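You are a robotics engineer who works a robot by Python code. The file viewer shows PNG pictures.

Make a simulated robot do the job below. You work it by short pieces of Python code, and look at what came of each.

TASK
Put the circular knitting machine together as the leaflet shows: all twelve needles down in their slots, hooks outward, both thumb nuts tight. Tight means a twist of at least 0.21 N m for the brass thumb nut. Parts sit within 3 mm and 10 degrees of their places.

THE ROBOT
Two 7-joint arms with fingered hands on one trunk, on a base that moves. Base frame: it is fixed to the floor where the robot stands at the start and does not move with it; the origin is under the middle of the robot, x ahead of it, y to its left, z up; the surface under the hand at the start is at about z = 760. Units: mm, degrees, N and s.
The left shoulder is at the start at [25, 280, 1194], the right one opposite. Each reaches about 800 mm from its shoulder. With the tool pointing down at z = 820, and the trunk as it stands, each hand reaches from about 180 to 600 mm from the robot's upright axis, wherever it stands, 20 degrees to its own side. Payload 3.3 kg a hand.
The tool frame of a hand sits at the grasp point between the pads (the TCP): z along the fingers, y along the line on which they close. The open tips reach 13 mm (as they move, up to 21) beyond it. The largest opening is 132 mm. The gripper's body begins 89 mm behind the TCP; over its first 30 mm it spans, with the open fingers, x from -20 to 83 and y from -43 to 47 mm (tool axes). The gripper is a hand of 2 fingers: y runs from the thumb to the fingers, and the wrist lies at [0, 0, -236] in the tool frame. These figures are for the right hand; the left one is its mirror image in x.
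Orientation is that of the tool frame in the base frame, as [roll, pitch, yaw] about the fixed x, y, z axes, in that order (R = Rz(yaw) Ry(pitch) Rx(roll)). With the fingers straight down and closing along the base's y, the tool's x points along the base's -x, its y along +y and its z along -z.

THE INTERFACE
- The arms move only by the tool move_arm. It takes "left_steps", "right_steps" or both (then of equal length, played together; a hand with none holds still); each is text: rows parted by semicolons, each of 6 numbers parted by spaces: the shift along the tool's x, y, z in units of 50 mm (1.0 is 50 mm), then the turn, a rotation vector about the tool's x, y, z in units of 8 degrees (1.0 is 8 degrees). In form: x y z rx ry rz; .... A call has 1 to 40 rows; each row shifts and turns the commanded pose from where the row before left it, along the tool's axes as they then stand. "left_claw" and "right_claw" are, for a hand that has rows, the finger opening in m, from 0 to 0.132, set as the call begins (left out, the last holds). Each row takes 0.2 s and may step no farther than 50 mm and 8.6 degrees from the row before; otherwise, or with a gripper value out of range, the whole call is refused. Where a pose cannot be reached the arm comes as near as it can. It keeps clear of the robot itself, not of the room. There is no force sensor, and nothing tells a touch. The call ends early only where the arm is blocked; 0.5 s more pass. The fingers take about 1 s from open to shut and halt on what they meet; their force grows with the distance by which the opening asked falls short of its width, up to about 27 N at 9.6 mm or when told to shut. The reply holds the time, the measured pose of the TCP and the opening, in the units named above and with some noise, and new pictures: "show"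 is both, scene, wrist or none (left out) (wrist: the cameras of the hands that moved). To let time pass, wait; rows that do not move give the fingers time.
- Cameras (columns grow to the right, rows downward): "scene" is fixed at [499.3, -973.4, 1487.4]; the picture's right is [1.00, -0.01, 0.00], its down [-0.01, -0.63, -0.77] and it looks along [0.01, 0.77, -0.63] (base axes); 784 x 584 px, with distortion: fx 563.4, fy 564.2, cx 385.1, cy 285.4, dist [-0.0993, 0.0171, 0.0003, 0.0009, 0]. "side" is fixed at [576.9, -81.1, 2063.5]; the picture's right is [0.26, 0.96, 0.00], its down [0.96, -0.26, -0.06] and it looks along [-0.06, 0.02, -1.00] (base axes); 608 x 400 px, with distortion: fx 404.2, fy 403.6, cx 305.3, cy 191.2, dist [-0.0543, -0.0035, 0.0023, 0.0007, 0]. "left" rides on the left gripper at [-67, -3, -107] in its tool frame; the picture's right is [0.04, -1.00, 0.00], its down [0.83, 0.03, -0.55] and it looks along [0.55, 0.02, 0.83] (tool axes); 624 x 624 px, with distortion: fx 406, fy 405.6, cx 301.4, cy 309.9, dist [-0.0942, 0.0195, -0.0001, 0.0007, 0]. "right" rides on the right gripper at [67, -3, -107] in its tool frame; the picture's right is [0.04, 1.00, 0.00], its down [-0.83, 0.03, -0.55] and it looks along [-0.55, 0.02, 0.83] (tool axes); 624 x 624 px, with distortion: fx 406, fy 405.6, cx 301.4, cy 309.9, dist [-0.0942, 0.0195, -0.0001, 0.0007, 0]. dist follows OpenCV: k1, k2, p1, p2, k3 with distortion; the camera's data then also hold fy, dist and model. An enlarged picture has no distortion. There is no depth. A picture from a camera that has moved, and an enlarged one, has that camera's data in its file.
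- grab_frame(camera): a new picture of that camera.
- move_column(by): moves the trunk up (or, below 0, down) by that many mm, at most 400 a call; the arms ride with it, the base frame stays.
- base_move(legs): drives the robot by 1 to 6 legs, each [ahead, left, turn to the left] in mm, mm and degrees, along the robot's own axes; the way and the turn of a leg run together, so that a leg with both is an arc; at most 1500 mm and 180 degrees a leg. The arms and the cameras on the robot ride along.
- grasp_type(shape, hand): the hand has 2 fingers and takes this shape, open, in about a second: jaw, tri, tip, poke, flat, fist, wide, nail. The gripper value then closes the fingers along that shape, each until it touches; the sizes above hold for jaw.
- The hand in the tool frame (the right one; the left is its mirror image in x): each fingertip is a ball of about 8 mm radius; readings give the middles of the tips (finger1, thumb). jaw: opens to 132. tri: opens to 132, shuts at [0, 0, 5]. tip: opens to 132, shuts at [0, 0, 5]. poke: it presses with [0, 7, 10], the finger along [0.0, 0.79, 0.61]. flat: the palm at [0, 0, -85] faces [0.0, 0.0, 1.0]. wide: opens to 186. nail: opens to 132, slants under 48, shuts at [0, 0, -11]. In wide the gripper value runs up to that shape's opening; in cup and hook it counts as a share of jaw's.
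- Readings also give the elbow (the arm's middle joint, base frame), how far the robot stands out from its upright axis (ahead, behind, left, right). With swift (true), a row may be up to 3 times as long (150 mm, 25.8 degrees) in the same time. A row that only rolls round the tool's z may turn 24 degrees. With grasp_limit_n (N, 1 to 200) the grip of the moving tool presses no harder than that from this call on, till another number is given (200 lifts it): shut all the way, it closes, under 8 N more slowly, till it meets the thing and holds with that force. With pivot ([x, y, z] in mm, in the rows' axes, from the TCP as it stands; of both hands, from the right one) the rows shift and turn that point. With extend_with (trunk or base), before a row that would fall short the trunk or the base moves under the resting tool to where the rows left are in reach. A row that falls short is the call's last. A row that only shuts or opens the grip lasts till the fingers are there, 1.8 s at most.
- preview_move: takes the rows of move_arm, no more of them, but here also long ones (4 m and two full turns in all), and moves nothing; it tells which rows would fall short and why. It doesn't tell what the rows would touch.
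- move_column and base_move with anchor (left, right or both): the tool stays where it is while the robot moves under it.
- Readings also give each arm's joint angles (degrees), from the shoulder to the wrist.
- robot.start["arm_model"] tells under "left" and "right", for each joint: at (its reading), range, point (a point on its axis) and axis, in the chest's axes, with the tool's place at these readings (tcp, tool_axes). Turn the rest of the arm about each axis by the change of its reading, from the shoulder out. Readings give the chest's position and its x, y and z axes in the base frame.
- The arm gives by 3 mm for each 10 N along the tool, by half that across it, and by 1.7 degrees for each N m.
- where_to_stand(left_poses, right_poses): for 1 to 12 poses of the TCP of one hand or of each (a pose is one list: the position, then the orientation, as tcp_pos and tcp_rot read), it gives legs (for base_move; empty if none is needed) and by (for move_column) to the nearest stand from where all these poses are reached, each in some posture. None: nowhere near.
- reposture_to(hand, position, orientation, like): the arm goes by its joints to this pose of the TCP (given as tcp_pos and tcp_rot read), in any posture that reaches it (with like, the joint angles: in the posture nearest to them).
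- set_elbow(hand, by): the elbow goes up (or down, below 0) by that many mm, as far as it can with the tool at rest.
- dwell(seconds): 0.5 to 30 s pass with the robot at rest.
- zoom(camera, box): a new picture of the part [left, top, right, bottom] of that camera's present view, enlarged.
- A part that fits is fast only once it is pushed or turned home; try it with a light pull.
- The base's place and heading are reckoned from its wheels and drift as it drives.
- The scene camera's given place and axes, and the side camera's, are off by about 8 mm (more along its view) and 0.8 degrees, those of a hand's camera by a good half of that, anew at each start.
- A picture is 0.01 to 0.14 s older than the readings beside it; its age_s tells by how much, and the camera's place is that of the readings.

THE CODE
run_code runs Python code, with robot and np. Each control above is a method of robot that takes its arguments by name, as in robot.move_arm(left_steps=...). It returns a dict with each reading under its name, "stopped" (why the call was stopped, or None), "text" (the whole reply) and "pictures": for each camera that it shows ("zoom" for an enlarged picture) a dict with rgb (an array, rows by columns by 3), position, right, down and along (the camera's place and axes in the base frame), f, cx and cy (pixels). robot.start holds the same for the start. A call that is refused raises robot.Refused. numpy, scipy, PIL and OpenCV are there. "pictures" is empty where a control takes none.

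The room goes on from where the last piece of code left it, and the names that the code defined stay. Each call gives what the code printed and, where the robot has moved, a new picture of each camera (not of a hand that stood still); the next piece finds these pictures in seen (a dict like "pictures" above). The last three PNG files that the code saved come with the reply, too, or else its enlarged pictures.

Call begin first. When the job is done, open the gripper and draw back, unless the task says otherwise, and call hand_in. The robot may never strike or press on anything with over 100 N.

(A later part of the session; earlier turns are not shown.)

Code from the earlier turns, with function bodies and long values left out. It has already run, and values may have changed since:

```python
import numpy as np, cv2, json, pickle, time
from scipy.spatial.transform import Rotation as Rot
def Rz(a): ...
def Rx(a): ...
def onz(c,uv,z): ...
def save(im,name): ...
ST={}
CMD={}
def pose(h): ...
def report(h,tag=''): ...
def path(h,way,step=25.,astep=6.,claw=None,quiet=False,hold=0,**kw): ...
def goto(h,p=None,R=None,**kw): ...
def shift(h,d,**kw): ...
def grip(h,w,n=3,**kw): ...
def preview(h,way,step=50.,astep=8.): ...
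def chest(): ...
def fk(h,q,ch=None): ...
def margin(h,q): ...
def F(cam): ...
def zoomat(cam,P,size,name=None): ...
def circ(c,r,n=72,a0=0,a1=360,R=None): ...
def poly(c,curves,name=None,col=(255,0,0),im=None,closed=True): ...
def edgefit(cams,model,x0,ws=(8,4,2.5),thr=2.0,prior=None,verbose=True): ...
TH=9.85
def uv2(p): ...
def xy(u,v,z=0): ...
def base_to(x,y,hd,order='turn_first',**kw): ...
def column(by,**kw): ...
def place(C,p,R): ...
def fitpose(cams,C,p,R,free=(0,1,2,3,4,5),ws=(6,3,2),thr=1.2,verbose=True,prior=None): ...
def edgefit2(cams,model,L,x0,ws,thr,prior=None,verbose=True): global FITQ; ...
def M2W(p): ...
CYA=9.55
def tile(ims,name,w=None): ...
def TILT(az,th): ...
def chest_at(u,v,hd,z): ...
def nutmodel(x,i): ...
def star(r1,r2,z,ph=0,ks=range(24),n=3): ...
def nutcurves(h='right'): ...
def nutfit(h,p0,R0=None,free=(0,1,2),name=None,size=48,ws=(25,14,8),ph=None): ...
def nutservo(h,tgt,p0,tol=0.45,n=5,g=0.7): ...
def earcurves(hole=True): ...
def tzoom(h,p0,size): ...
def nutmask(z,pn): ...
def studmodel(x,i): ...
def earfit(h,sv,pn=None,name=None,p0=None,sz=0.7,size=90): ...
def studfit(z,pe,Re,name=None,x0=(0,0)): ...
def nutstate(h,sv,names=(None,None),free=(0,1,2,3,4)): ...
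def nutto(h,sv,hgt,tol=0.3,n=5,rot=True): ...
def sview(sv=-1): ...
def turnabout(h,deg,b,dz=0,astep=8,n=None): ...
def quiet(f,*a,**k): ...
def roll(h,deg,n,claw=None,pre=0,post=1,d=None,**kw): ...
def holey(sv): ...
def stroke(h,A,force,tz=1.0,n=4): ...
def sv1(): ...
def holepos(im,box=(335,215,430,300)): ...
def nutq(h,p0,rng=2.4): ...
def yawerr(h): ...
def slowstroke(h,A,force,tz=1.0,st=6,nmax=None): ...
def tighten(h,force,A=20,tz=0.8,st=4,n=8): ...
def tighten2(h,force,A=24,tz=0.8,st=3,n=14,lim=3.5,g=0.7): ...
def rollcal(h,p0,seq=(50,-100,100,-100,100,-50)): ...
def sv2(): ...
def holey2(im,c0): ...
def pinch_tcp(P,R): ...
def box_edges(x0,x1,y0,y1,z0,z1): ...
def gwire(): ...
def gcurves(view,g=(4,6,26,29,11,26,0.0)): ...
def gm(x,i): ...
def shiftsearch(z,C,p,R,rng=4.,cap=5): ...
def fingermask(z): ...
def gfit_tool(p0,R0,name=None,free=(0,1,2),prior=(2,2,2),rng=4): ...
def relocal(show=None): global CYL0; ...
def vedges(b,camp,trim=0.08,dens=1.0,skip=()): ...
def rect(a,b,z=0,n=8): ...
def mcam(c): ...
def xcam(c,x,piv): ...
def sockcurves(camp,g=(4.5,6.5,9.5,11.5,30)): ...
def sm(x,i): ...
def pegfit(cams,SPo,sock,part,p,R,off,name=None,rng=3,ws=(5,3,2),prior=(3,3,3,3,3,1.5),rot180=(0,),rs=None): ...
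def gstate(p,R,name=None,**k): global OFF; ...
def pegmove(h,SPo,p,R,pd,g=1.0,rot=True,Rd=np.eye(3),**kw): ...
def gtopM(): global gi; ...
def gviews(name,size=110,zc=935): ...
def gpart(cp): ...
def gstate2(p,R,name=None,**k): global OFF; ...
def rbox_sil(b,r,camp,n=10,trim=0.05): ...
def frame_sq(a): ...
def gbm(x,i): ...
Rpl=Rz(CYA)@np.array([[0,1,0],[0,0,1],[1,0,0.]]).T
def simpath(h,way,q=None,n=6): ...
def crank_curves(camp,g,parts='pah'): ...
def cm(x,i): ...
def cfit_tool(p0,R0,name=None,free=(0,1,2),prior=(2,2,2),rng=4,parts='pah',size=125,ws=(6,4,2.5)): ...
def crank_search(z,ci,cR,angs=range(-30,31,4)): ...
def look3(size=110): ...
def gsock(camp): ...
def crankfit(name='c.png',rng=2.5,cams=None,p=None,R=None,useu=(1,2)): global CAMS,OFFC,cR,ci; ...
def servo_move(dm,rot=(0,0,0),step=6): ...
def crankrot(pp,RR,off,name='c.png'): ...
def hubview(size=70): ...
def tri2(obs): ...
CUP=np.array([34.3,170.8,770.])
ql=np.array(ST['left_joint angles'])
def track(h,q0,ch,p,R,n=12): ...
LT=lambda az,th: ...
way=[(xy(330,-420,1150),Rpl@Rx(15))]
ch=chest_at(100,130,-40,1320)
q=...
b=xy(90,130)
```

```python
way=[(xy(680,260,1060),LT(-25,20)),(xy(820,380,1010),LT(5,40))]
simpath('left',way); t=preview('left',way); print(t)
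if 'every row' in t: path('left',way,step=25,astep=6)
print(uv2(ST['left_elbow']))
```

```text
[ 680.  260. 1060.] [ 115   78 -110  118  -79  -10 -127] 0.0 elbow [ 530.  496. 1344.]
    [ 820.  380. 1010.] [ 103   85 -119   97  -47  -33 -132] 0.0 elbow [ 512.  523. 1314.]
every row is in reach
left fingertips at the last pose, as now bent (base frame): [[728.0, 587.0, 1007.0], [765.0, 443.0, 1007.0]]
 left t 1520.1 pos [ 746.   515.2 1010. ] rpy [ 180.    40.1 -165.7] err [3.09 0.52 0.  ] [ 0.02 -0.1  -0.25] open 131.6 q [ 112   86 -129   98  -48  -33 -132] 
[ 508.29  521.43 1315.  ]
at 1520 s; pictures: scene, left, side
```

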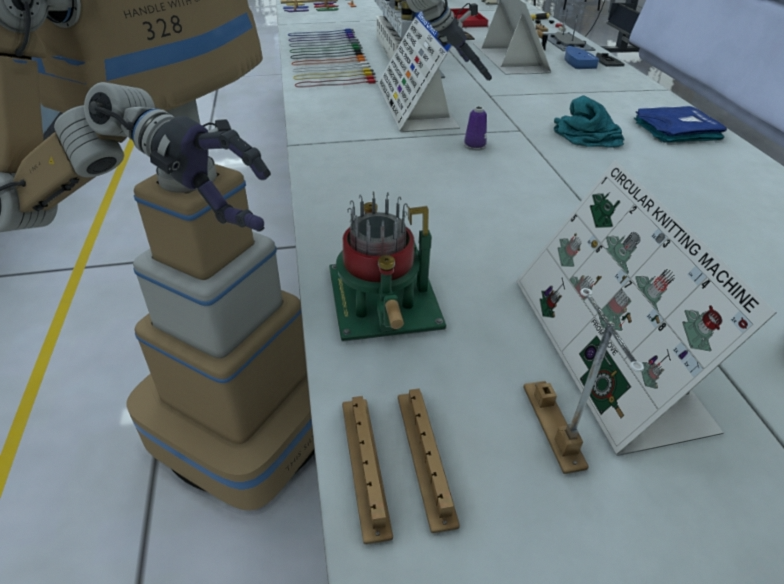

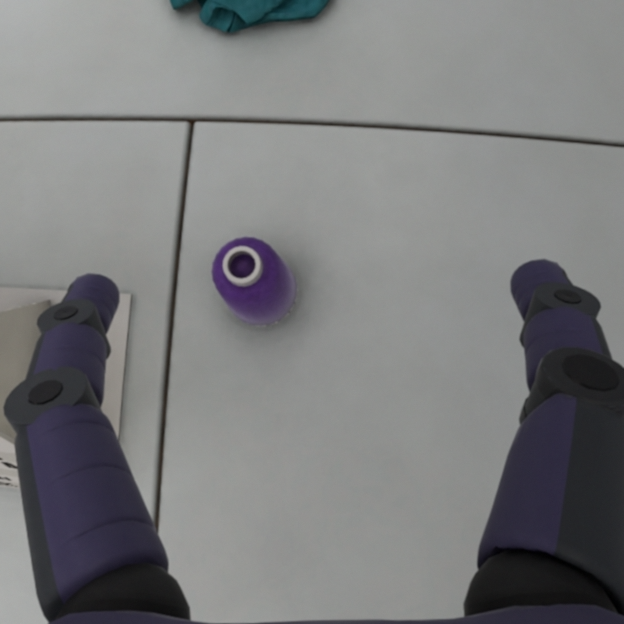

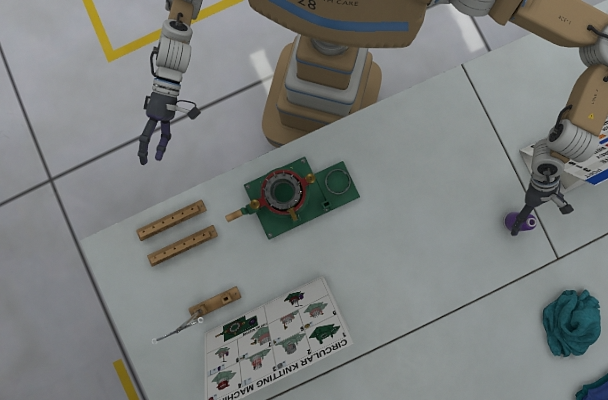

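```python
c0=F('left'); t0=onz(c0,np.array([242,266.]),876); print(uv2(t0))
za=zoomat('left',t0-[0,0,20],110)
az=Rz(CYA+10)@np.array([1,0,0.])
goto('left',np.r_[t0[:2],955]-az*55,LT(10,42),claw=90)
zb=zoomat('left',t0-[0,0,10],110)
TUBE=[circ([0,0,0],12,40),circ([0,0,0],8.5,40)]
tile([poly(z,place(TUBE,t0,np.eye(3))+[circ(np.r_[t0[:2],762],33,60)],closed=False) for z in (za,zb)],'c.png')
```

```text
[862.7  426.31 876.  ]
 left t 1521.2 pos [726.2 550.5 955.1] rpy [-179.7   41.9 -160.4] err [0.97 1.3  0.1 ] [-0.24  0.02 -0.15] open 90.7 q [ 102   87 -134   97  -31  -37 -132]
at 1521 s; pictures: scene, left, side, c.png
```

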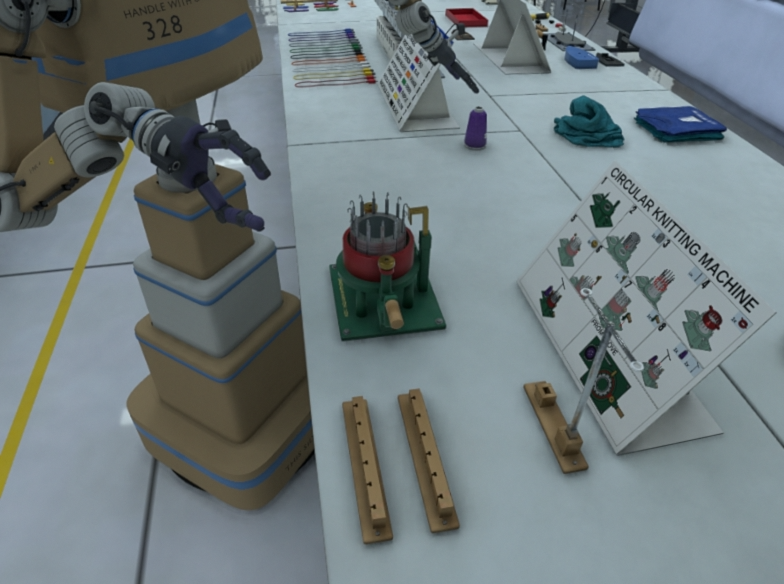

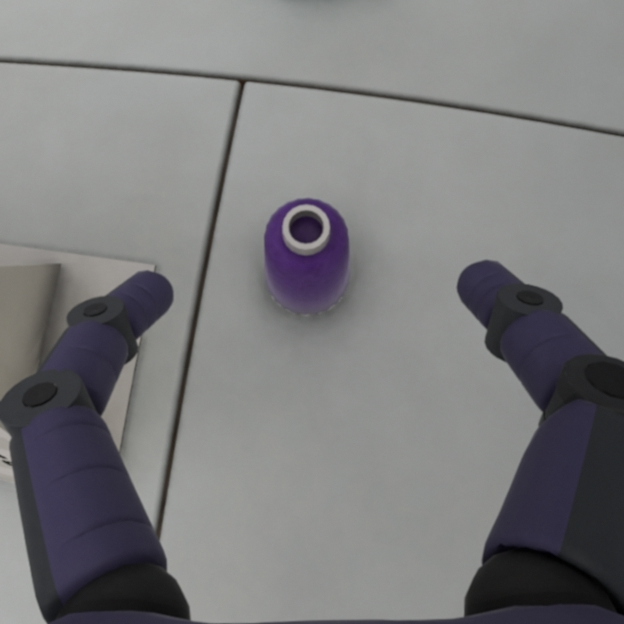

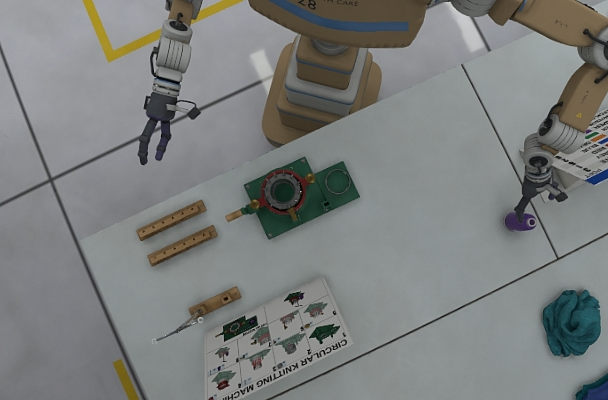

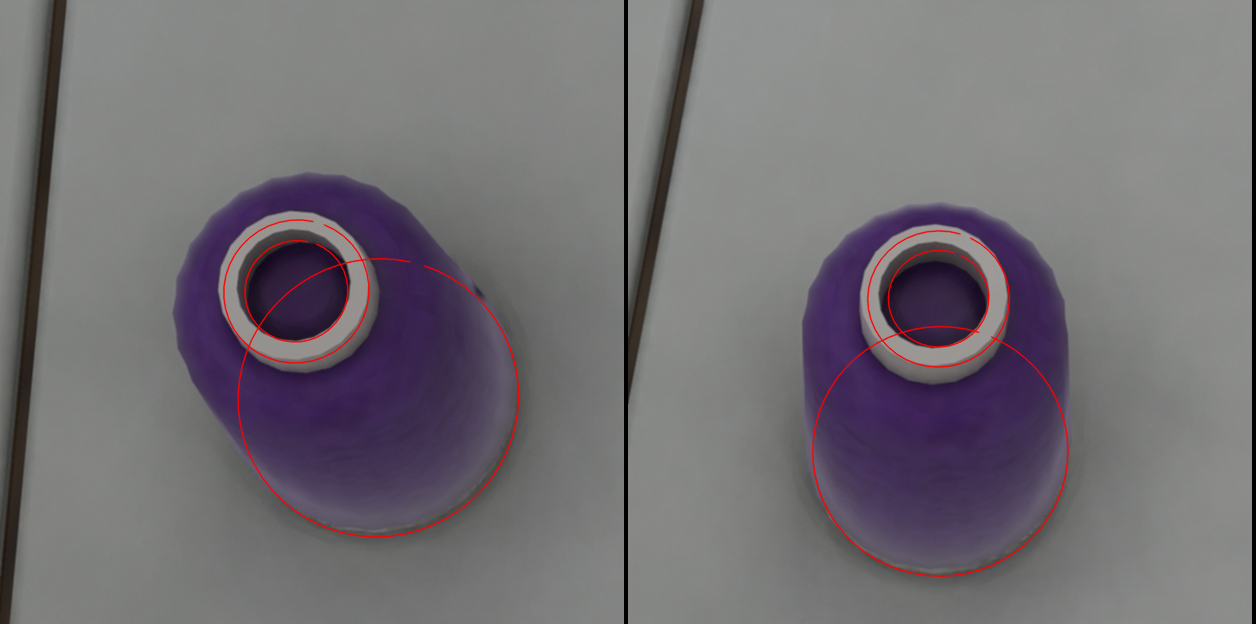

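```python
def m(x,i): return [circ(x[:3],x[3],40),circ(x[:3],x[4],40)]
x=edgefit([za,zb],m,np.r_[t0+[0.3,0.7,0.5],12.6,9.3],ws=(6,3,2),prior=[3,3,2,1,1]); print(x,uv2(x[:3]))
CT=x[:3]; TUBE=[circ([0,0,0],x[3],40),circ([0,0,0],x[4],40)]
Rg=LT(10,42); P=np.r_[CT[:2],843]; pg=P-Rg@np.array([0,0,5.])
way=[(pg-Rg[:,2]*55,Rg)]
print(preview('left',way+[(pg,Rg)])); simpath('left',way+[(pg,Rg)])
path('left',way,step=15,claw=84)
z=zoomat('left',CT,90); q=shiftsearch(z,TUBE,CT,np.eye(3),4); q,_=fitpose([z],TUBE,q,np.eye(3),free=(0,1,2),ws=(5,3,2),prior=[2,2,1]); print(q-CT)
```

```text
fit [778.5  568.94 873.04  12.57   9.44] n 164 med 0.25
[778.5  568.94 873.04  12.57   9.44] [864.35 427.38 873.04]
every row is in reach
left fingertips at the last pose, as now bent (base frame): [[764.0, 615.0, 844.0], [799.0, 516.0, 844.0]]
    [825. 421. 888.] [  87   73 -140   82  -15  -31 -123] 0.0 elbow [ 541.  477. 1284.]
    [861. 427. 847.] [  73   61 -139   60   -9  -20 -116] 0.0 elbow [ 556.  430. 1245.]
 left t 1522.7 pos [742.2 553.4 888.6] rpy [-179.7   41.9 -160.3] err [ 1.53 -2.11  1.01] [-0.24  0.02 -0.05] open 84.3 q [  77   76 -125   82  -17  -32 -129] 
fit [-0.49 -0.34  1.26] n 82 of 80 med 0.23
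[-0.64  0.52  1.33]
at 1523 s; pictures: scene, left, side, 3038_zoom.png
```

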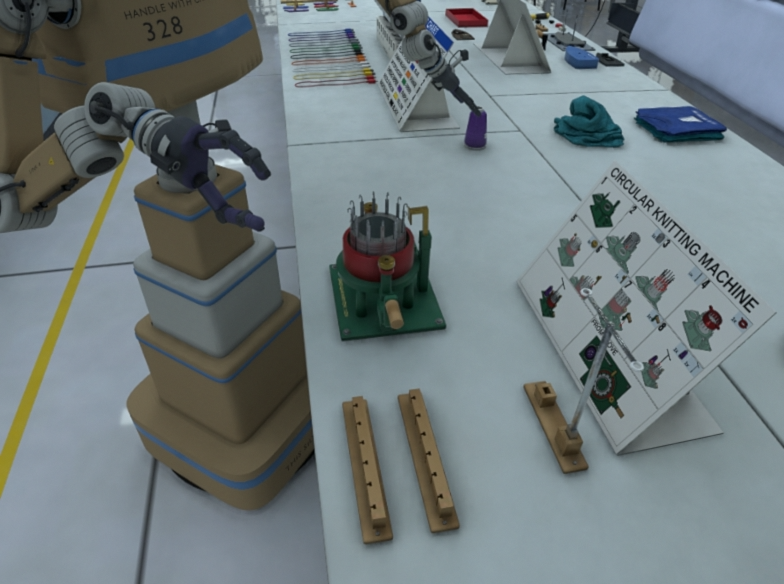

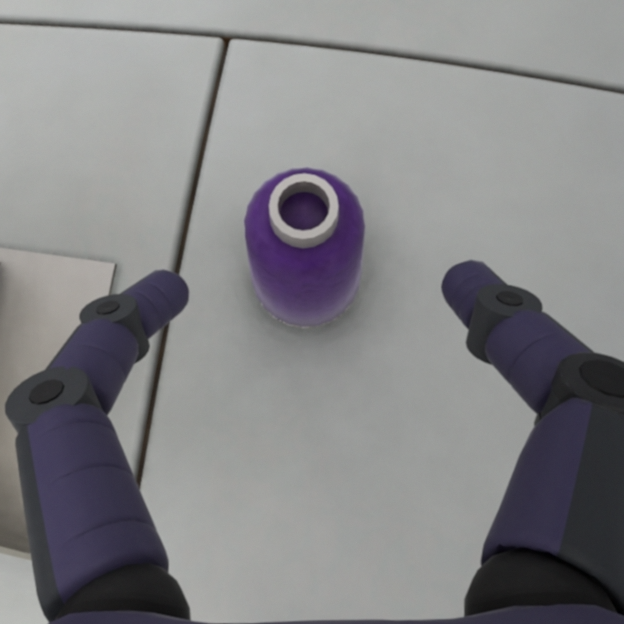

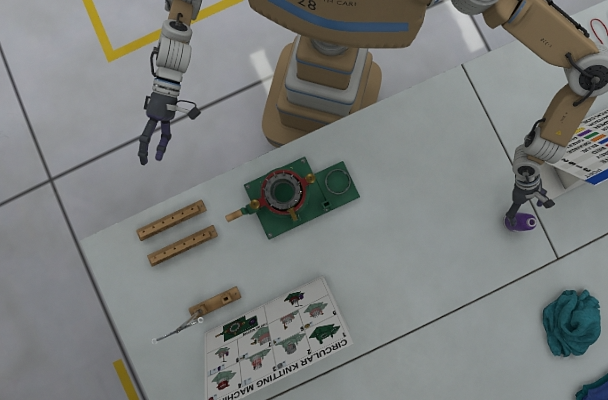

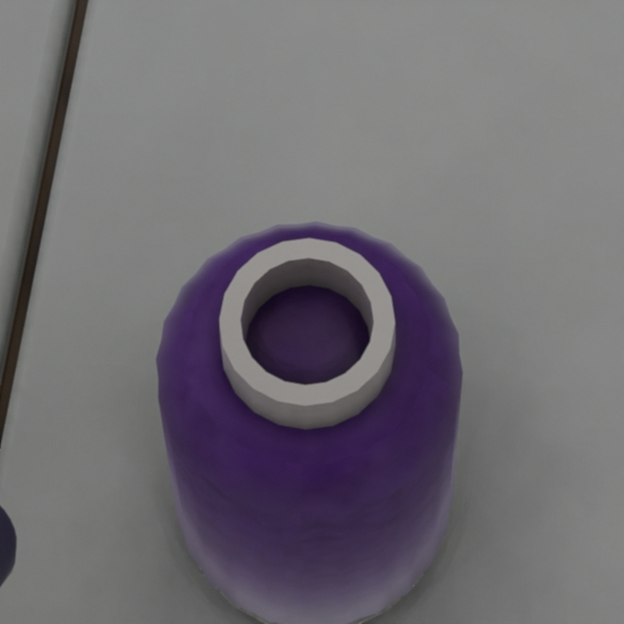

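```python
CT=(CT+q)/2
P=np.r_[CT[:2],840]; pg=P-Rg@np.array([0,0,5.])
goto('left',pg,Rg,step=10)
grip('left',62,n=3)
def conefit(h='left',p0=None,name=None,rng=4):
    z=zoomat(h,p0,100); q=shiftsearch(z,TUBE,p0,np.eye(3),rng); q,_=fitpose([z],TUBE,q,np.eye(3),free=(0,1,2),ws=(5,3,2),prior=[2,2,2],verbose=False)
    pt,Rt=pose(h); print('top',q,'in tool',Rt.T@(q-pt),np.round(FITQ,2))
    if name: save(poly(z,place(TUBE,q,np.eye(3)),closed=False),name)
    return q,z
q,z=conefit('left',CT,'c.png'); pt,Rt=pose('left'); print('pinch in tool',Rt.T@(np.r_[q[:2],840]-pt),ST['left_fingertips'])
```

```text
left t 1524.4 pos [776.6 568.  844.8] rpy [-179.7   41.9 -160.4] err [ 1.57 -0.08  1.08] [-0.24  0.02 -0.15] open 84.3 q [  63   65 -121   60  -10  -21 -126] 
 left t 1525.6 pos [776.6 567.8 844.7] rpy [-179.7   41.9 -160.4] err [ 1.57 -0.28  0.98] [-0.24  0.02 -0.15] open 61.6 q [  63   65 -121   60  -10  -21 -126] 
top [778.32 568.19 873.95] in tool [-20.84  -0.32 -20.6 ] [83.   80.    0.25]
pinch in tool [ 1.83 -0.19  4.67] [[-0.3, 39.1, 4.5], [-0.2, -38.6, 3.9]]
at 1526 s; pictures: scene, left, side, c.png
```

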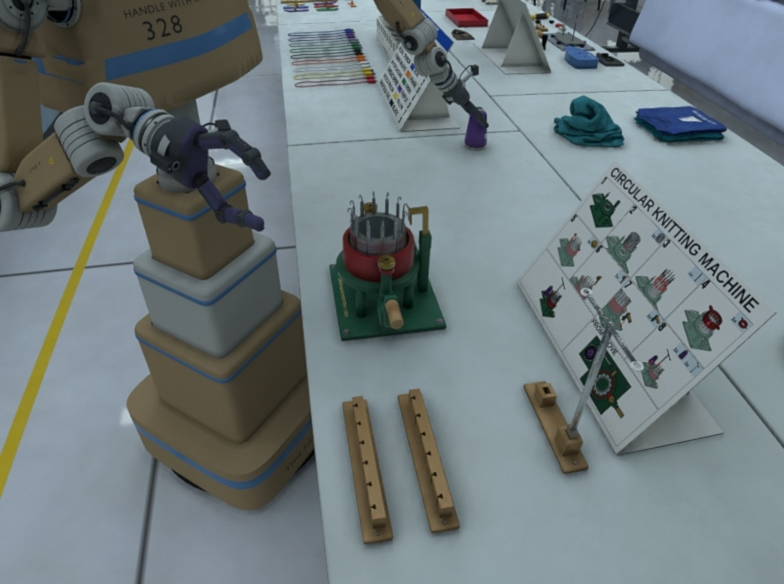

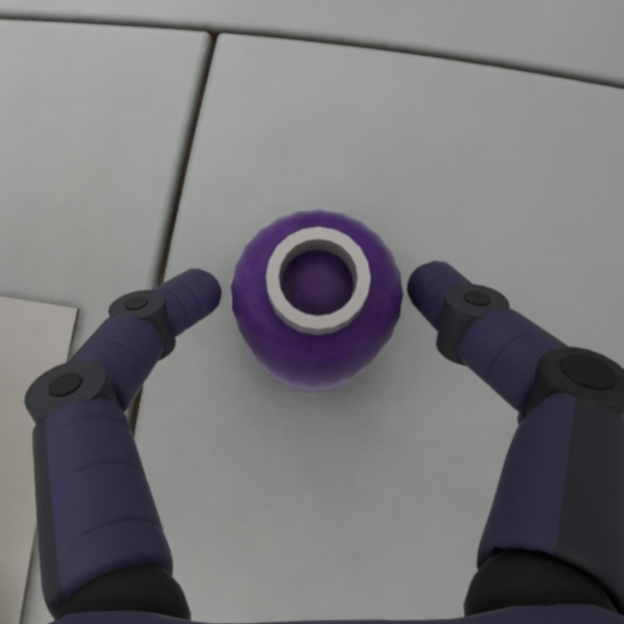

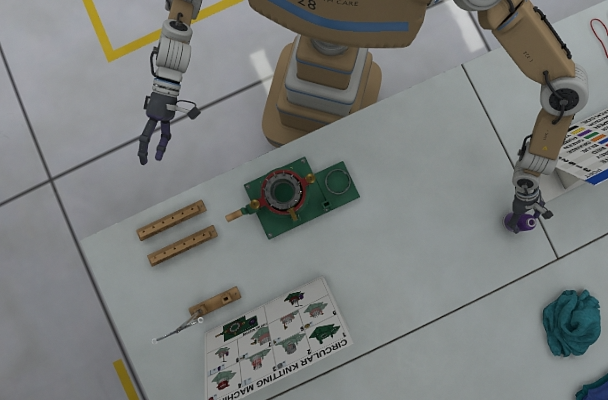

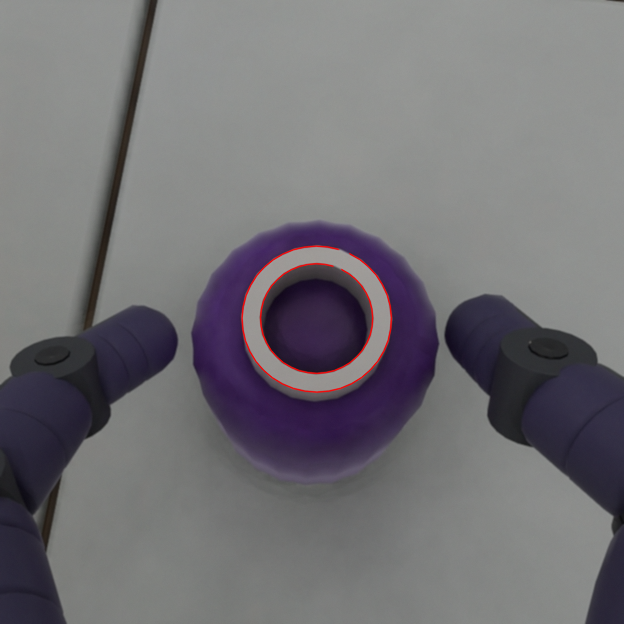

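```python
goto('left',CMD['left'][0]-az*1.0,Rg)
grip('left',0,n=6,grasp_limit_n=5)
grip('left',0,n=3,grasp_limit_n=18)
q,z=conefit('left',q)
shift('left',[0,0,15],step=5)
q2,z=conefit('left',q+[0,0,15],'c.png')
save(zoomat('scene',q2-[0,0,55],200)['rgb'],'d.png')
```

```text
left t 1526.0 pos [776.5 568.3 843.1] rpy [-179.7   41.9 -160.4] err [ 2.41  0.55 -0.62] [-0.24  0.02 -0.15] open 62.1 q [  63   65 -121   60  -10  -21 -126] 
 left t 1528.2 pos [776.6 568.3 843.1] rpy [-179.7   41.9 -160.3] err [ 2.51  0.55 -0.62] [-0.24  0.02 -0.05] open 45.2 q [  63   65 -121   60  -10  -21 -126] 
 left t 1529.7 pos [775.3 569.7 844.6] rpy [-179.7   41.9 -160.4] err [1.21 1.95 0.88] [-0.24  0.02 -0.15] open 44.6 q [  63   65 -121   60  -10  -21 -126] 
top [776.18 569.68 876.72] in tool [-22.06  -0.44 -23.35] [82.   80.    0.25]
 left t 1530.6 pos [776.4 565.6 859.6] rpy [-179.7   41.9 -160.4] err [ 2.31 -2.15  0.88] [-0.24  0.02 -0.15] open 44.6 q [  66   68 -120   64  -13  -22 -128] 
top [775.05 568.28 890.61] in tool [-20.43   2.85 -23.34] [83.   80.    0.25]
at 1531 s; pictures: scene, left, side, c.png, d.png
```

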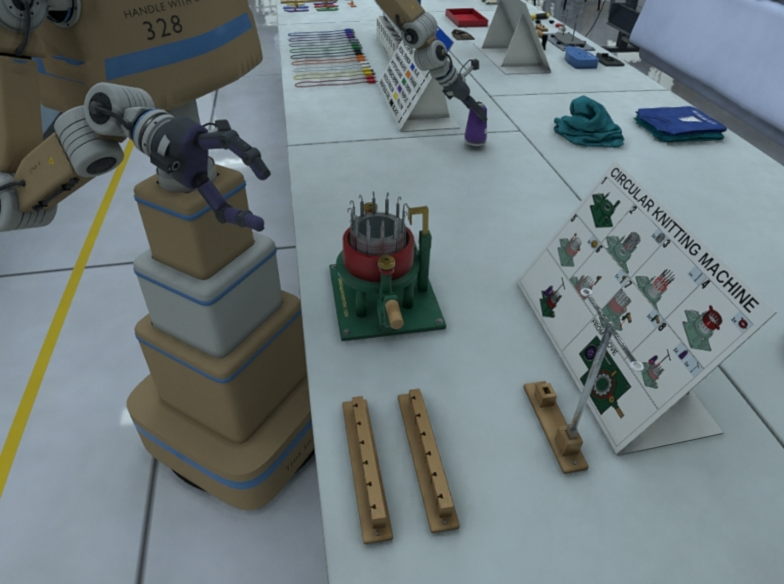

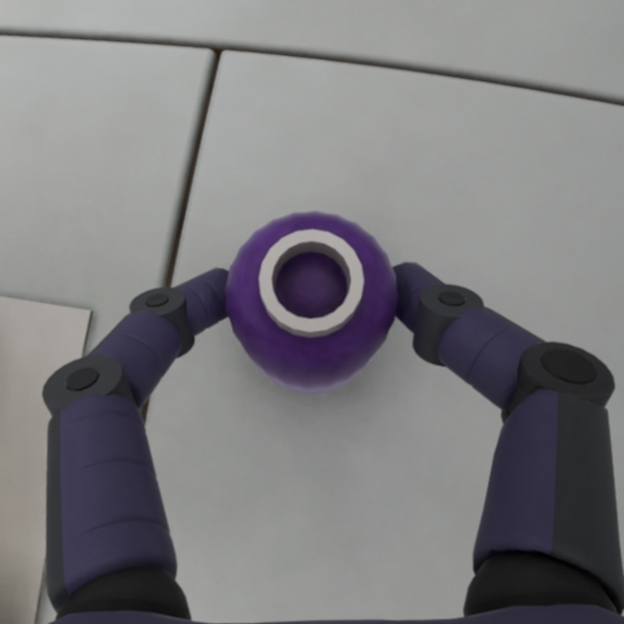

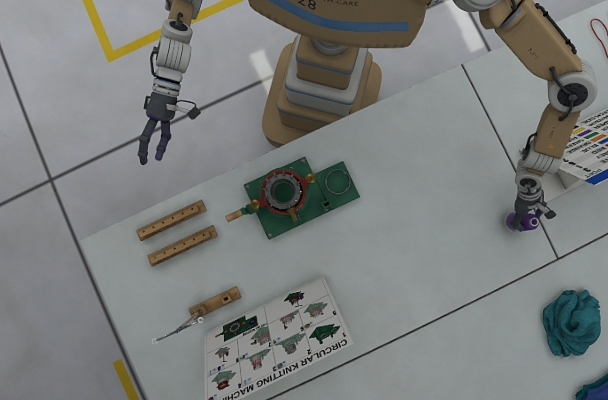

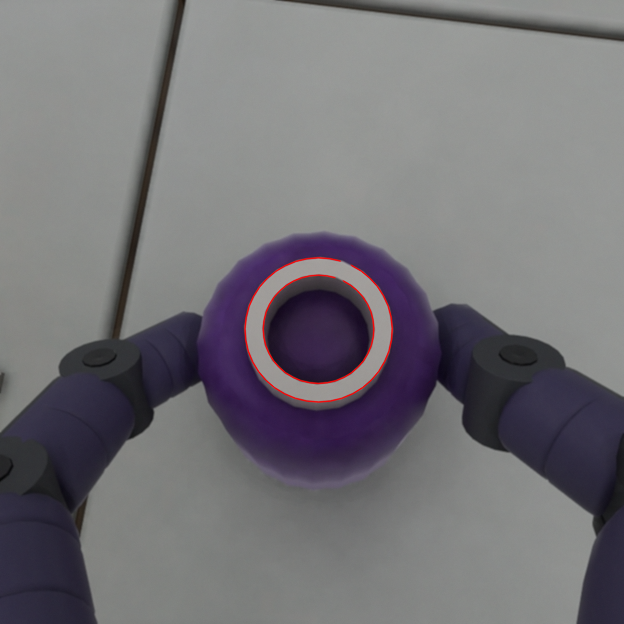

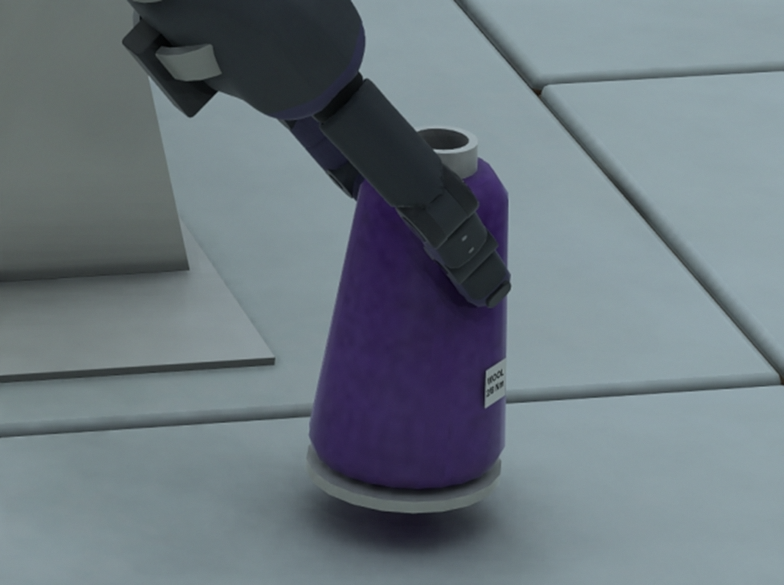

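```python
ci_cone=pose('left')[1].T@(q2-pose('left')[0])
way=[(xy(860,420,900),LT(10,42)),(xy(770,220,900),LT(-15,42))]
simpath('left',way); print(preview('left',way))
qq=np.array(ST['left_joint angles']); ch0=chest()
for p_,R_ in way: qq=track('left',qq,ch0,p_,R_)[0]
for st in [(-40,200,-45),(-30,120,-40),(-60,130,-40),(-20,60,-35),(-70,50,-30)]:
    ch=chest_at(*st,1317); q=qq.copy(); print(st,'hand at',uv2(fk('left',q,ch)[0]).round())
    for nm,p,R in [('abv',M2W(CUP+[0,0,150]),LT(-40,42)),('place',M2W(CUP+[0,0,84]),LT(-40,42))]:
        r=track('left',q,ch,p,R); q=r[0]; print('  ',nm,np.round(q),np.round(r[1:],2),margin('left',q).min().round())
```

```text
[860. 420. 900.] [  74   72 -119   72  -20  -26 -131] 0.0 elbow [ 541.  475. 1270.]
    [770. 220. 900.] [  77   65 -119   97  -18  -42 -140] 0.0 elbow [ 557.  439. 1267.]
every row is in reach
left fingertips at the last pose, as now bent (base frame): [[728.0, 379.0, 897.0], [722.0, 318.0, 898.0]]
(-40, 200, -45) hand at [647. 226. 907.]
   abv [  76.   25. -107.   85.  -41.  -47. -128.] [0. 0.] 40.0
   place [  70.   20. -115.   74.  -26.  -44. -134.] [0. 0.] 32.0
(-30, 120, -40) hand at [652. 205. 907.]
   abv [  76.   32. -110.   99.  -37.  -51. -131.] [0. 0.] 37.0
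   place [  70.   28. -119.   88.  -19.  -49. -139.] [0. 0.] 28.0
(-60, 130, -40) hand at [622. 215. 907.]
   abv [  77.   32. -111.   92.  -33.  -45. -135.] [0. 0.] 36.0
   place [  70.   27. -118.   80.  -19.  -42. -142.] [0. 0.] 29.0
(-20, 60, -35) hand at [652. 205. 907.]
   abv [  77.   36. -114.  106.  -31.  -53. -138.] [0. 0.] 33.0
   place [  70.   32. -122.   94.  -12.  -50. -147.] [0. 0.] 25.0
(-70, 50, -30) hand at [587. 253. 907.]
   abv [  79.   32. -115.   92.  -25.  -39. -147.] [0. 0.] 25.0
   place [  71.   27. -119.   80.  -13.  -36. -152.] [0. 0.] 20.0
at 1531 s; pictures: scene, side
```

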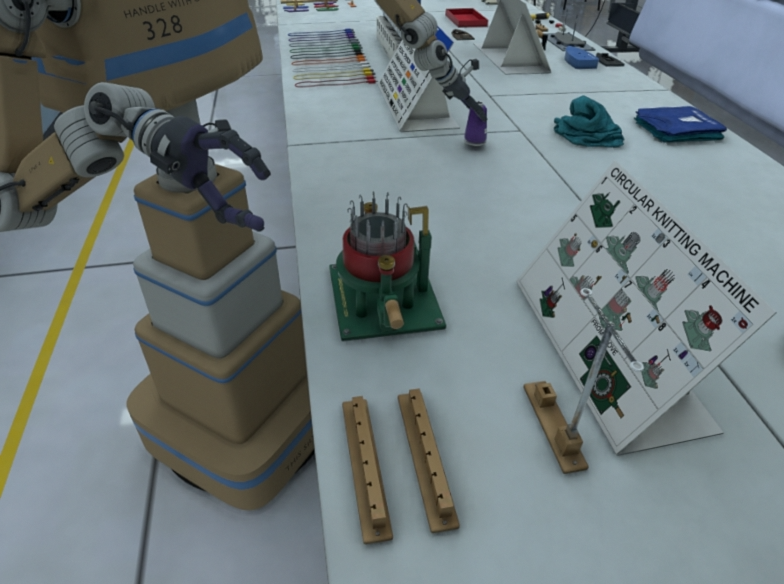

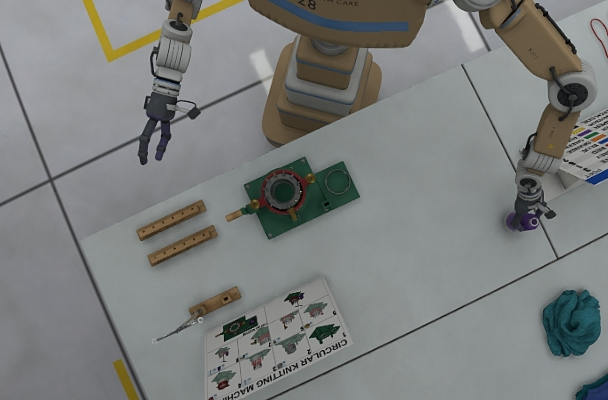

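```python
path('left',way,step=15,astep=3)
b=xy(-30,150); base_to(b[0],b[1],ST['robot x, y, heading'][2],order='move_first')
path('left',[(M2W(CUP+[0,0,140])+Rz(CYA-40)@np.array([-15,75,0.]),LT(-40,42))],step=15,astep=3)
pt,Rt=pose('left'); q2,z=conefit('left',pt+Rt@ci_cone)
```

```text
left t 1534.7 pos [723.1 347.3 901.2] rpy [180.   42.2 174.4] err [ 2.09 -1.18  1.2 ] [-0.02 -0.2  -0.15] open 0.1 q [  77   66 -118   98  -18  -42 -141] 
base [-58.3, 139.2, -30.0] None [537.0, 300.0, 606.0, 457.0]
 left t 1541.1 pos [523.6 116.9 909. ] rpy [180.   42.  149.3] err [ 0.24 -0.88 -1.  ] [ 0.   -0.   -0.25] open 0.1 q [  78   41 -115   99  -26  -46 -142] 
top [519.93 118.15 939.15] in tool [-17.35  -0.8  -24.94] [24.   80.    0.46]
at 1541 s; pictures: scene, right, left, side, 3062_zoom.png
```

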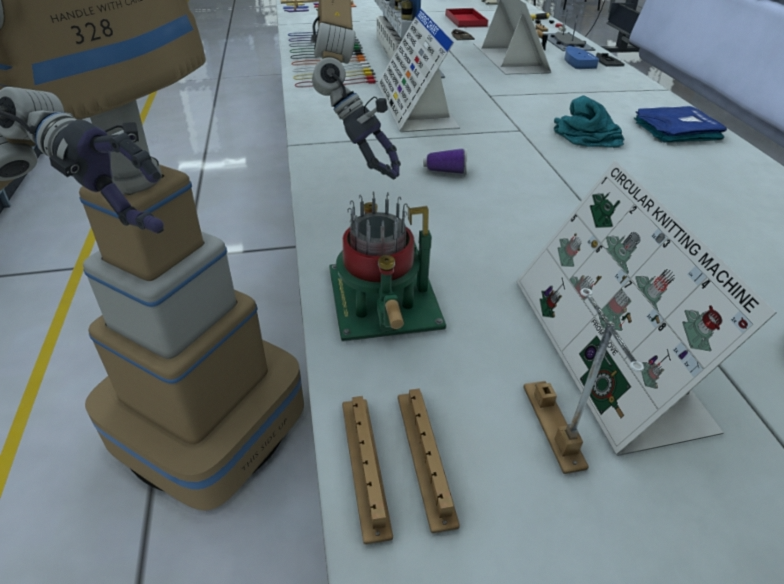

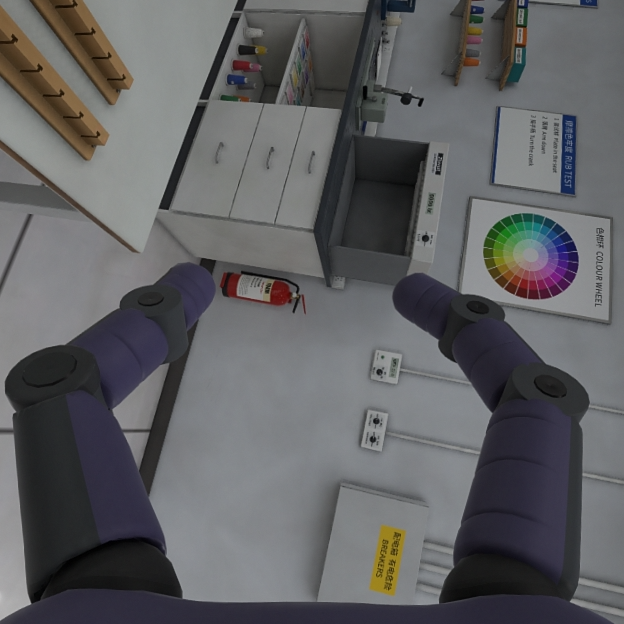

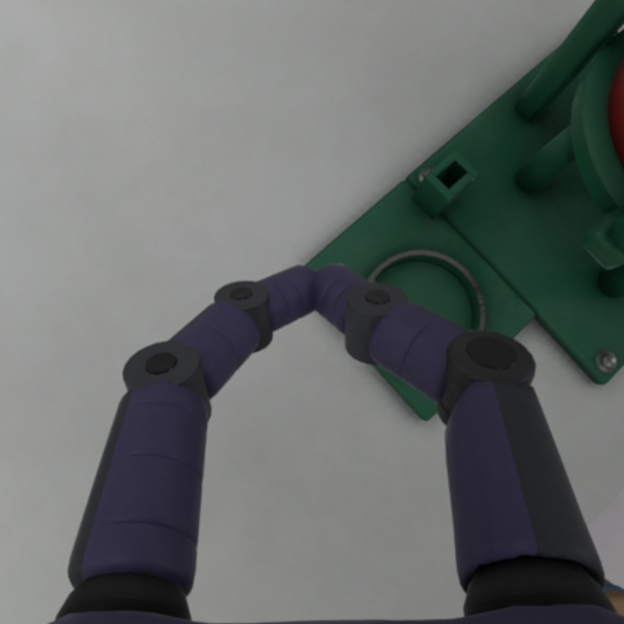

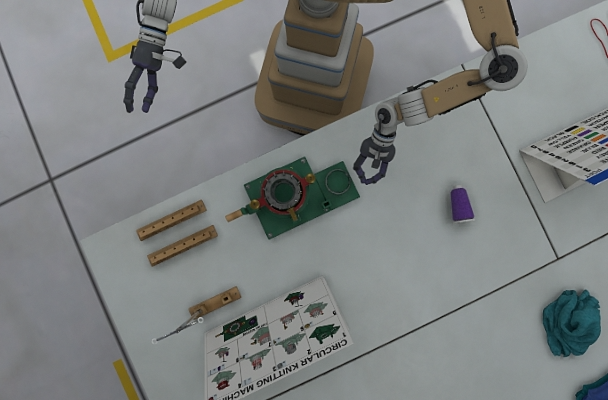

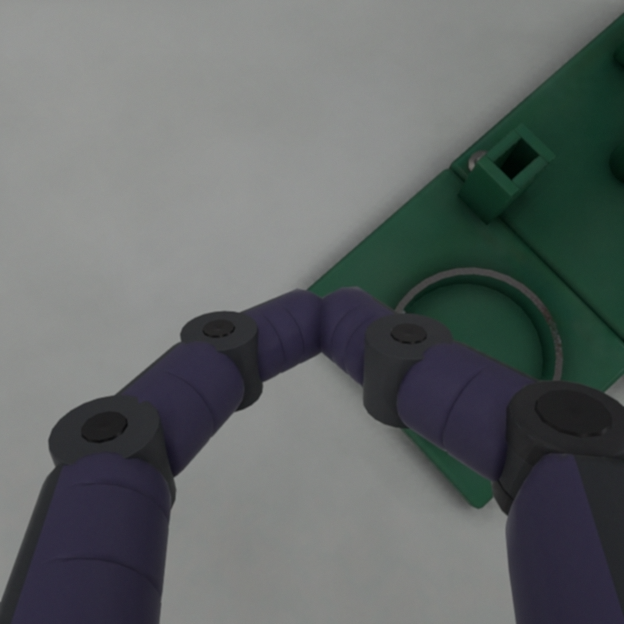

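```python
c=F('side'); P=onz(c,np.array([461,204.]),785); print(uv2(P))
a=zoomat('scene',P,200); b=zoomat('side',P,200)
robot.dwell(seconds=2)
b2=zoomat('side',P,200)
print(np.abs(b['rgb'].astype(int)-b2['rgb']).mean())
tile([a['rgb'],b2['rgb']],'c.png')
```

```text
[727.57 288.21 785.  ]
0.8083874674090769
at 1543 s; pictures: scene, side, c.png
```

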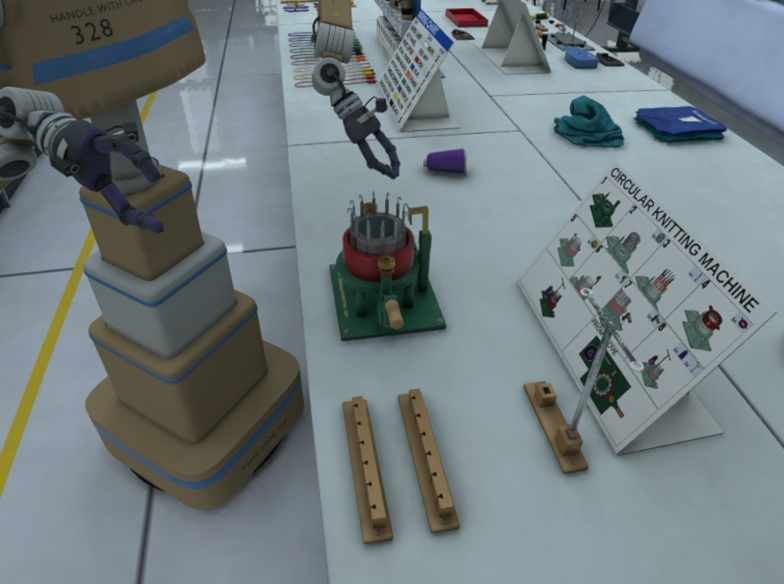

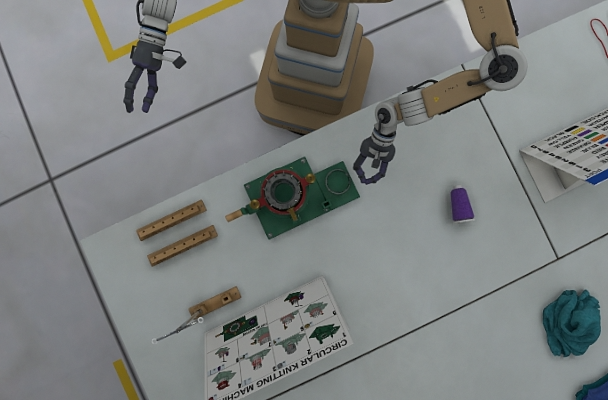

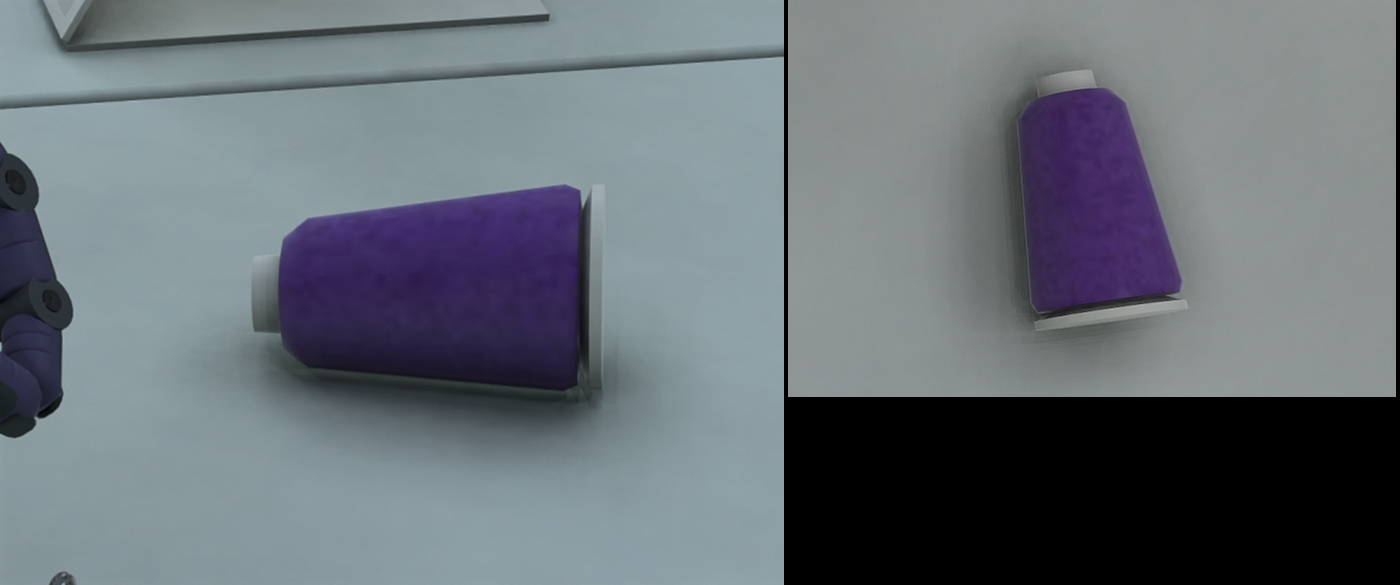

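```python
path('left',[(xy(560,150,980),LT(-30,45))],claw=90)
b=xy(50,130); base_to(b[0],b[1],ST['robot x, y, heading'][2],order='move_first')
way=[(xy(690,300,900),LT(-20,45))]
simpath('left',way+[(xy(700,298,790),LT(-20,45)),(xy(808,259,843),LT(-20,45))]); print(preview('left',way))
path('left',way)
```

```text
left t 1544.9 pos [527.8 245.6 978.7] rpy [180.   45.  159.1] err [ 1.72  2.01 -1.3 ] [ 0.    0.   -0.45] open 87.9 q [  85   66 -114  121  -32  -52 -139] 
base [25.3, 139.7, -30.4] None [536.0, 298.0, 607.0, 459.0]
    [690. 300. 900.] [  70   82 -125  107    9  -38 -165] 0.0 elbow [ 473.  519. 1275.]
    [700. 298. 790.] [  53   61 -129   80   23  -33 -154] 0.0 elbow [ 495.  447. 1203.]
    [808. 259. 843.] [  65   57 -123   64    3  -18 -148] 0.0 elbow [ 516.  413. 1223.]
every row is in reach
left fingertips at the last pose, as now bent (base frame): [[642.0, 464.0, 898.0], [623.0, 359.0, 898.0]]
 left t 1549.5 pos [632.1 414.5 902.6] rpy [179.5  45.1 169.2] err [3.59 0.88 2.6 ] [ 0.33 -0.16  0.  ] open 87.9 q [  68   83 -122  108    9  -38 -166]
at 1550 s; pictures: scene, right, left, side
```

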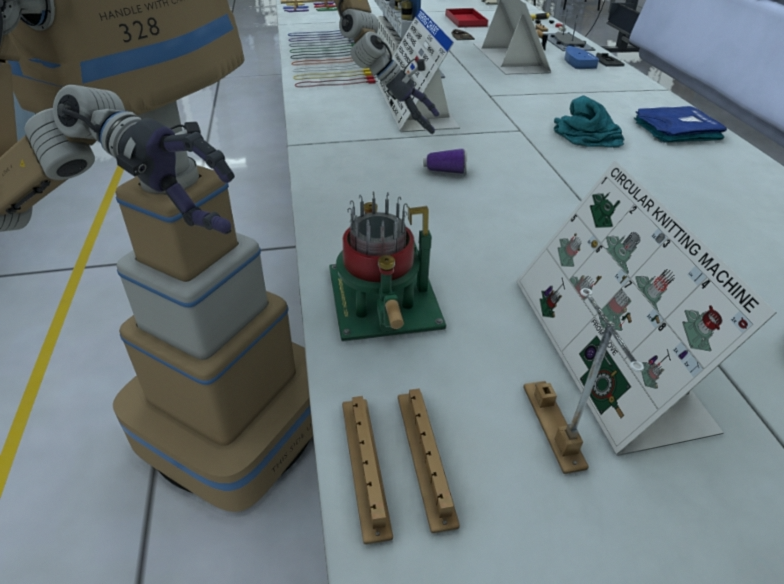

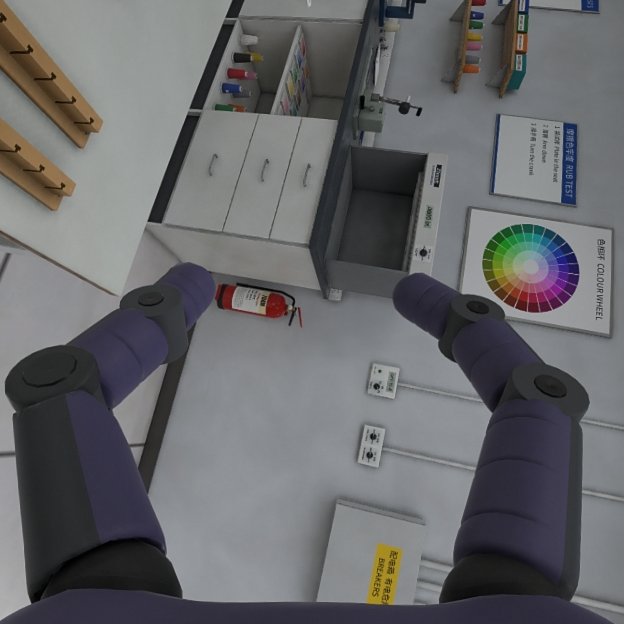

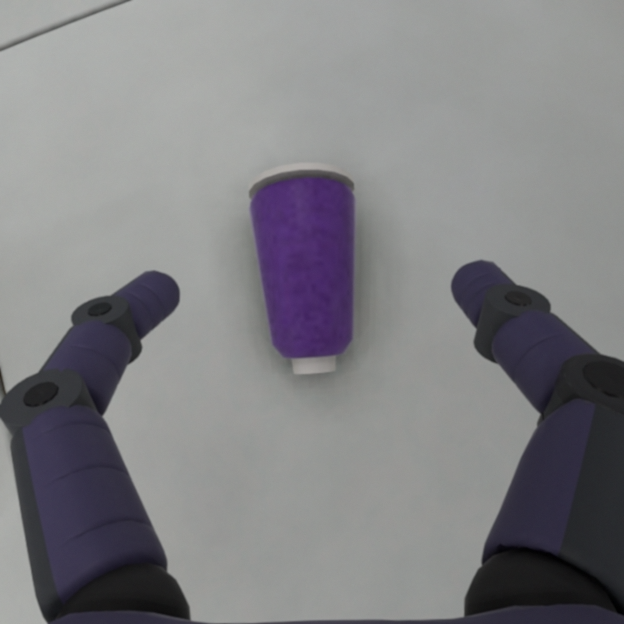

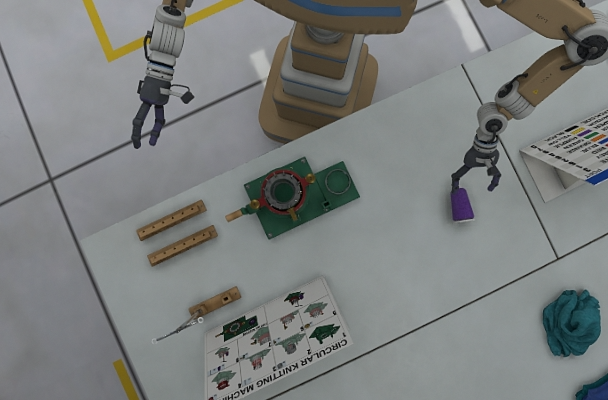

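```python
open('lib31.py','w').write('''
import cv2
from scipy.spatial import ConvexHull
KG=np.array([33.5,4.3,12.5,33.5,97.,24.3,105.5,19.,114.5,12.55])
def cone_curves(camp,g=None,n=48):
    g=KG if g is None else g
    rf,hf,h1,r1,h2,r2,h3,r3,H,rt=g
    parts=[[(0,rf),(hf,rf)],[(h1-4.5,r1-2.5),(h1,r1),(h2,r2),(h3,r3)],[(h3,rt),(H,rt)]]
    w=np.array([0,0,57.])-camp; w/=np.linalg.norm(w); a=np.cross(w,[0.3,0.5,0.81]); a/=np.linalg.norm(a); b=np.cross(w,a)
    pr=lambda P:np.c_[(P-camp)@a,(P-camp)@b]/((P-camp)@w)[:,None]*200
    t=np.linspace(0,2*np.pi,n,endpoint=False); H2=[]; H3=[]
    for prt in parts:
        P=np.vstack([np.c_[r*np.cos(t),r*np.sin(t),np.full(n,h)] for h,r in prt]); hv=ConvexHull(pr(P)).vertices; Q=P[hv]; out=[]
        for p,q in zip(Q,np.roll(Q,-1,0)):
            k=max(1,int(np.linalg.norm(q-p)/3.5)); out+=[p+(q-p)*s/k for s in range(k)]
        H3.append(np.array(out)); H2.append(pr(Q).astype(np.float32))
    C=[]
    order=np.argsort([abs(camp[2]-h) if not (8<camp[2]<105 and h==57) else 0 for h in (2,57,110)])
    for i in range(3):
        ok=np.ones(len(H3[i]),bool); uv=pr(H3[i])
        for j in range(3):
            if j==i: continue
            front=(camp[2]>106 and j>i) or (camp[2]<5 and j<i)
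            behind=(camp[2]>106 and j<i) or (camp[2]<5 and j>i)
            if behind and i==2: continue
            ok&=np.array([cv2.pointPolygonTest(H2[j],(float(x),float(y)),True)<-0.3 for x,y in uv])
        cur=[]
        for P,o in zip(H3[i],ok):
            if o: cur.append(P)
            else:
                if len(cur)>2: C.append(np.array(cur))
                cur=[]
        if len(cur)>2: C.append(np.array(cur))
    if camp[2]>H+25: C.append(circ([0,0,H],9.4,24))
    return C
def kfit(cams,p,R,free=(0,1,2,3,4),prior=(3,3,3,3,3),name=None,rng=4,ws=(8,4,2.5)):
    for it in range(2):
        CC=[cone_curves(R.T@(c['position']-p)) for c in cams]
        if it==0 and rng: 
            q=shiftsearch(cams[0],CC[0],p,R,rng); p=q
        def m(x,i):
            y=np.zeros(5); y[list(free)]=x; Q=R@Rot.from_rotvec([y[3],y[4],0],degrees=True).as_matrix(); cen=p+R@[0,0,70.]+y[:3]
            return place(CC[i],cen-Q@[0,0,70.],Q)
        x=edgefit(cams,m,np.zeros(len(free)),ws=ws if it==0 else ws[1:],thr=1.2,prior=[prior[k] for k in free],verbose=False)
        ov=[m(x,i) for i in range(len(cams))]
        y=np.zeros(5); y[list(free)]=x; Q=R@Rot.from_rotvec([y[3],y[4],0],degrees=True).as_matrix(); p=p+R@[0,0,70.]+y[:3]-Q@[0,0,70.]; R=Q
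    if name: tile([poly(c,o,closed=False) for c,o in zip(cams,ov)],name)
    return p,R
def axR(a):
    a=np.array(a,float)/np.linalg.norm(a); x=np.cross([0.1,1,0.05],a); x/=np.linalg.norm(x); return np.c_[x,np.cross(a,x),a]
''')
exec(open('lib31.py').read())
c0=F('left'); pb=onz(c0,np.array([302,186.]),793.3); ptop=onz(c0,np.array([314,368.]),782.4); print(uv2(pb),uv2(ptop),np.linalg.norm(ptop-pb))
KR=axR(ptop-pb); KP=(pb+ptop)/2-KR[:,2]*57
za=zoomat('left',KP+KR[:,2]*57,150); za['mask']=fingermask(za)
KP,KR=kfit([za],KP,KR,name='c.png',prior=(3,3,1,1,1)); print(uv2(KP),KR[:,2],FITQ, np.degrees(np.arctan2(KR[1,2],KR[0,2]))-TH,np.degrees(np.arcsin(KR[2,2])))
```

```text
[785.98 268.66 793.3 ] [678.68 304.11 782.4 ] 113.52311515946998
[783.8  266.94 794.6 ] [-0.99  0.14 -0.09] (24, 80, 0.46429760043018586) 162.22114836988413 -4.926466728170537
at 1550 s; pictures: c.png
```

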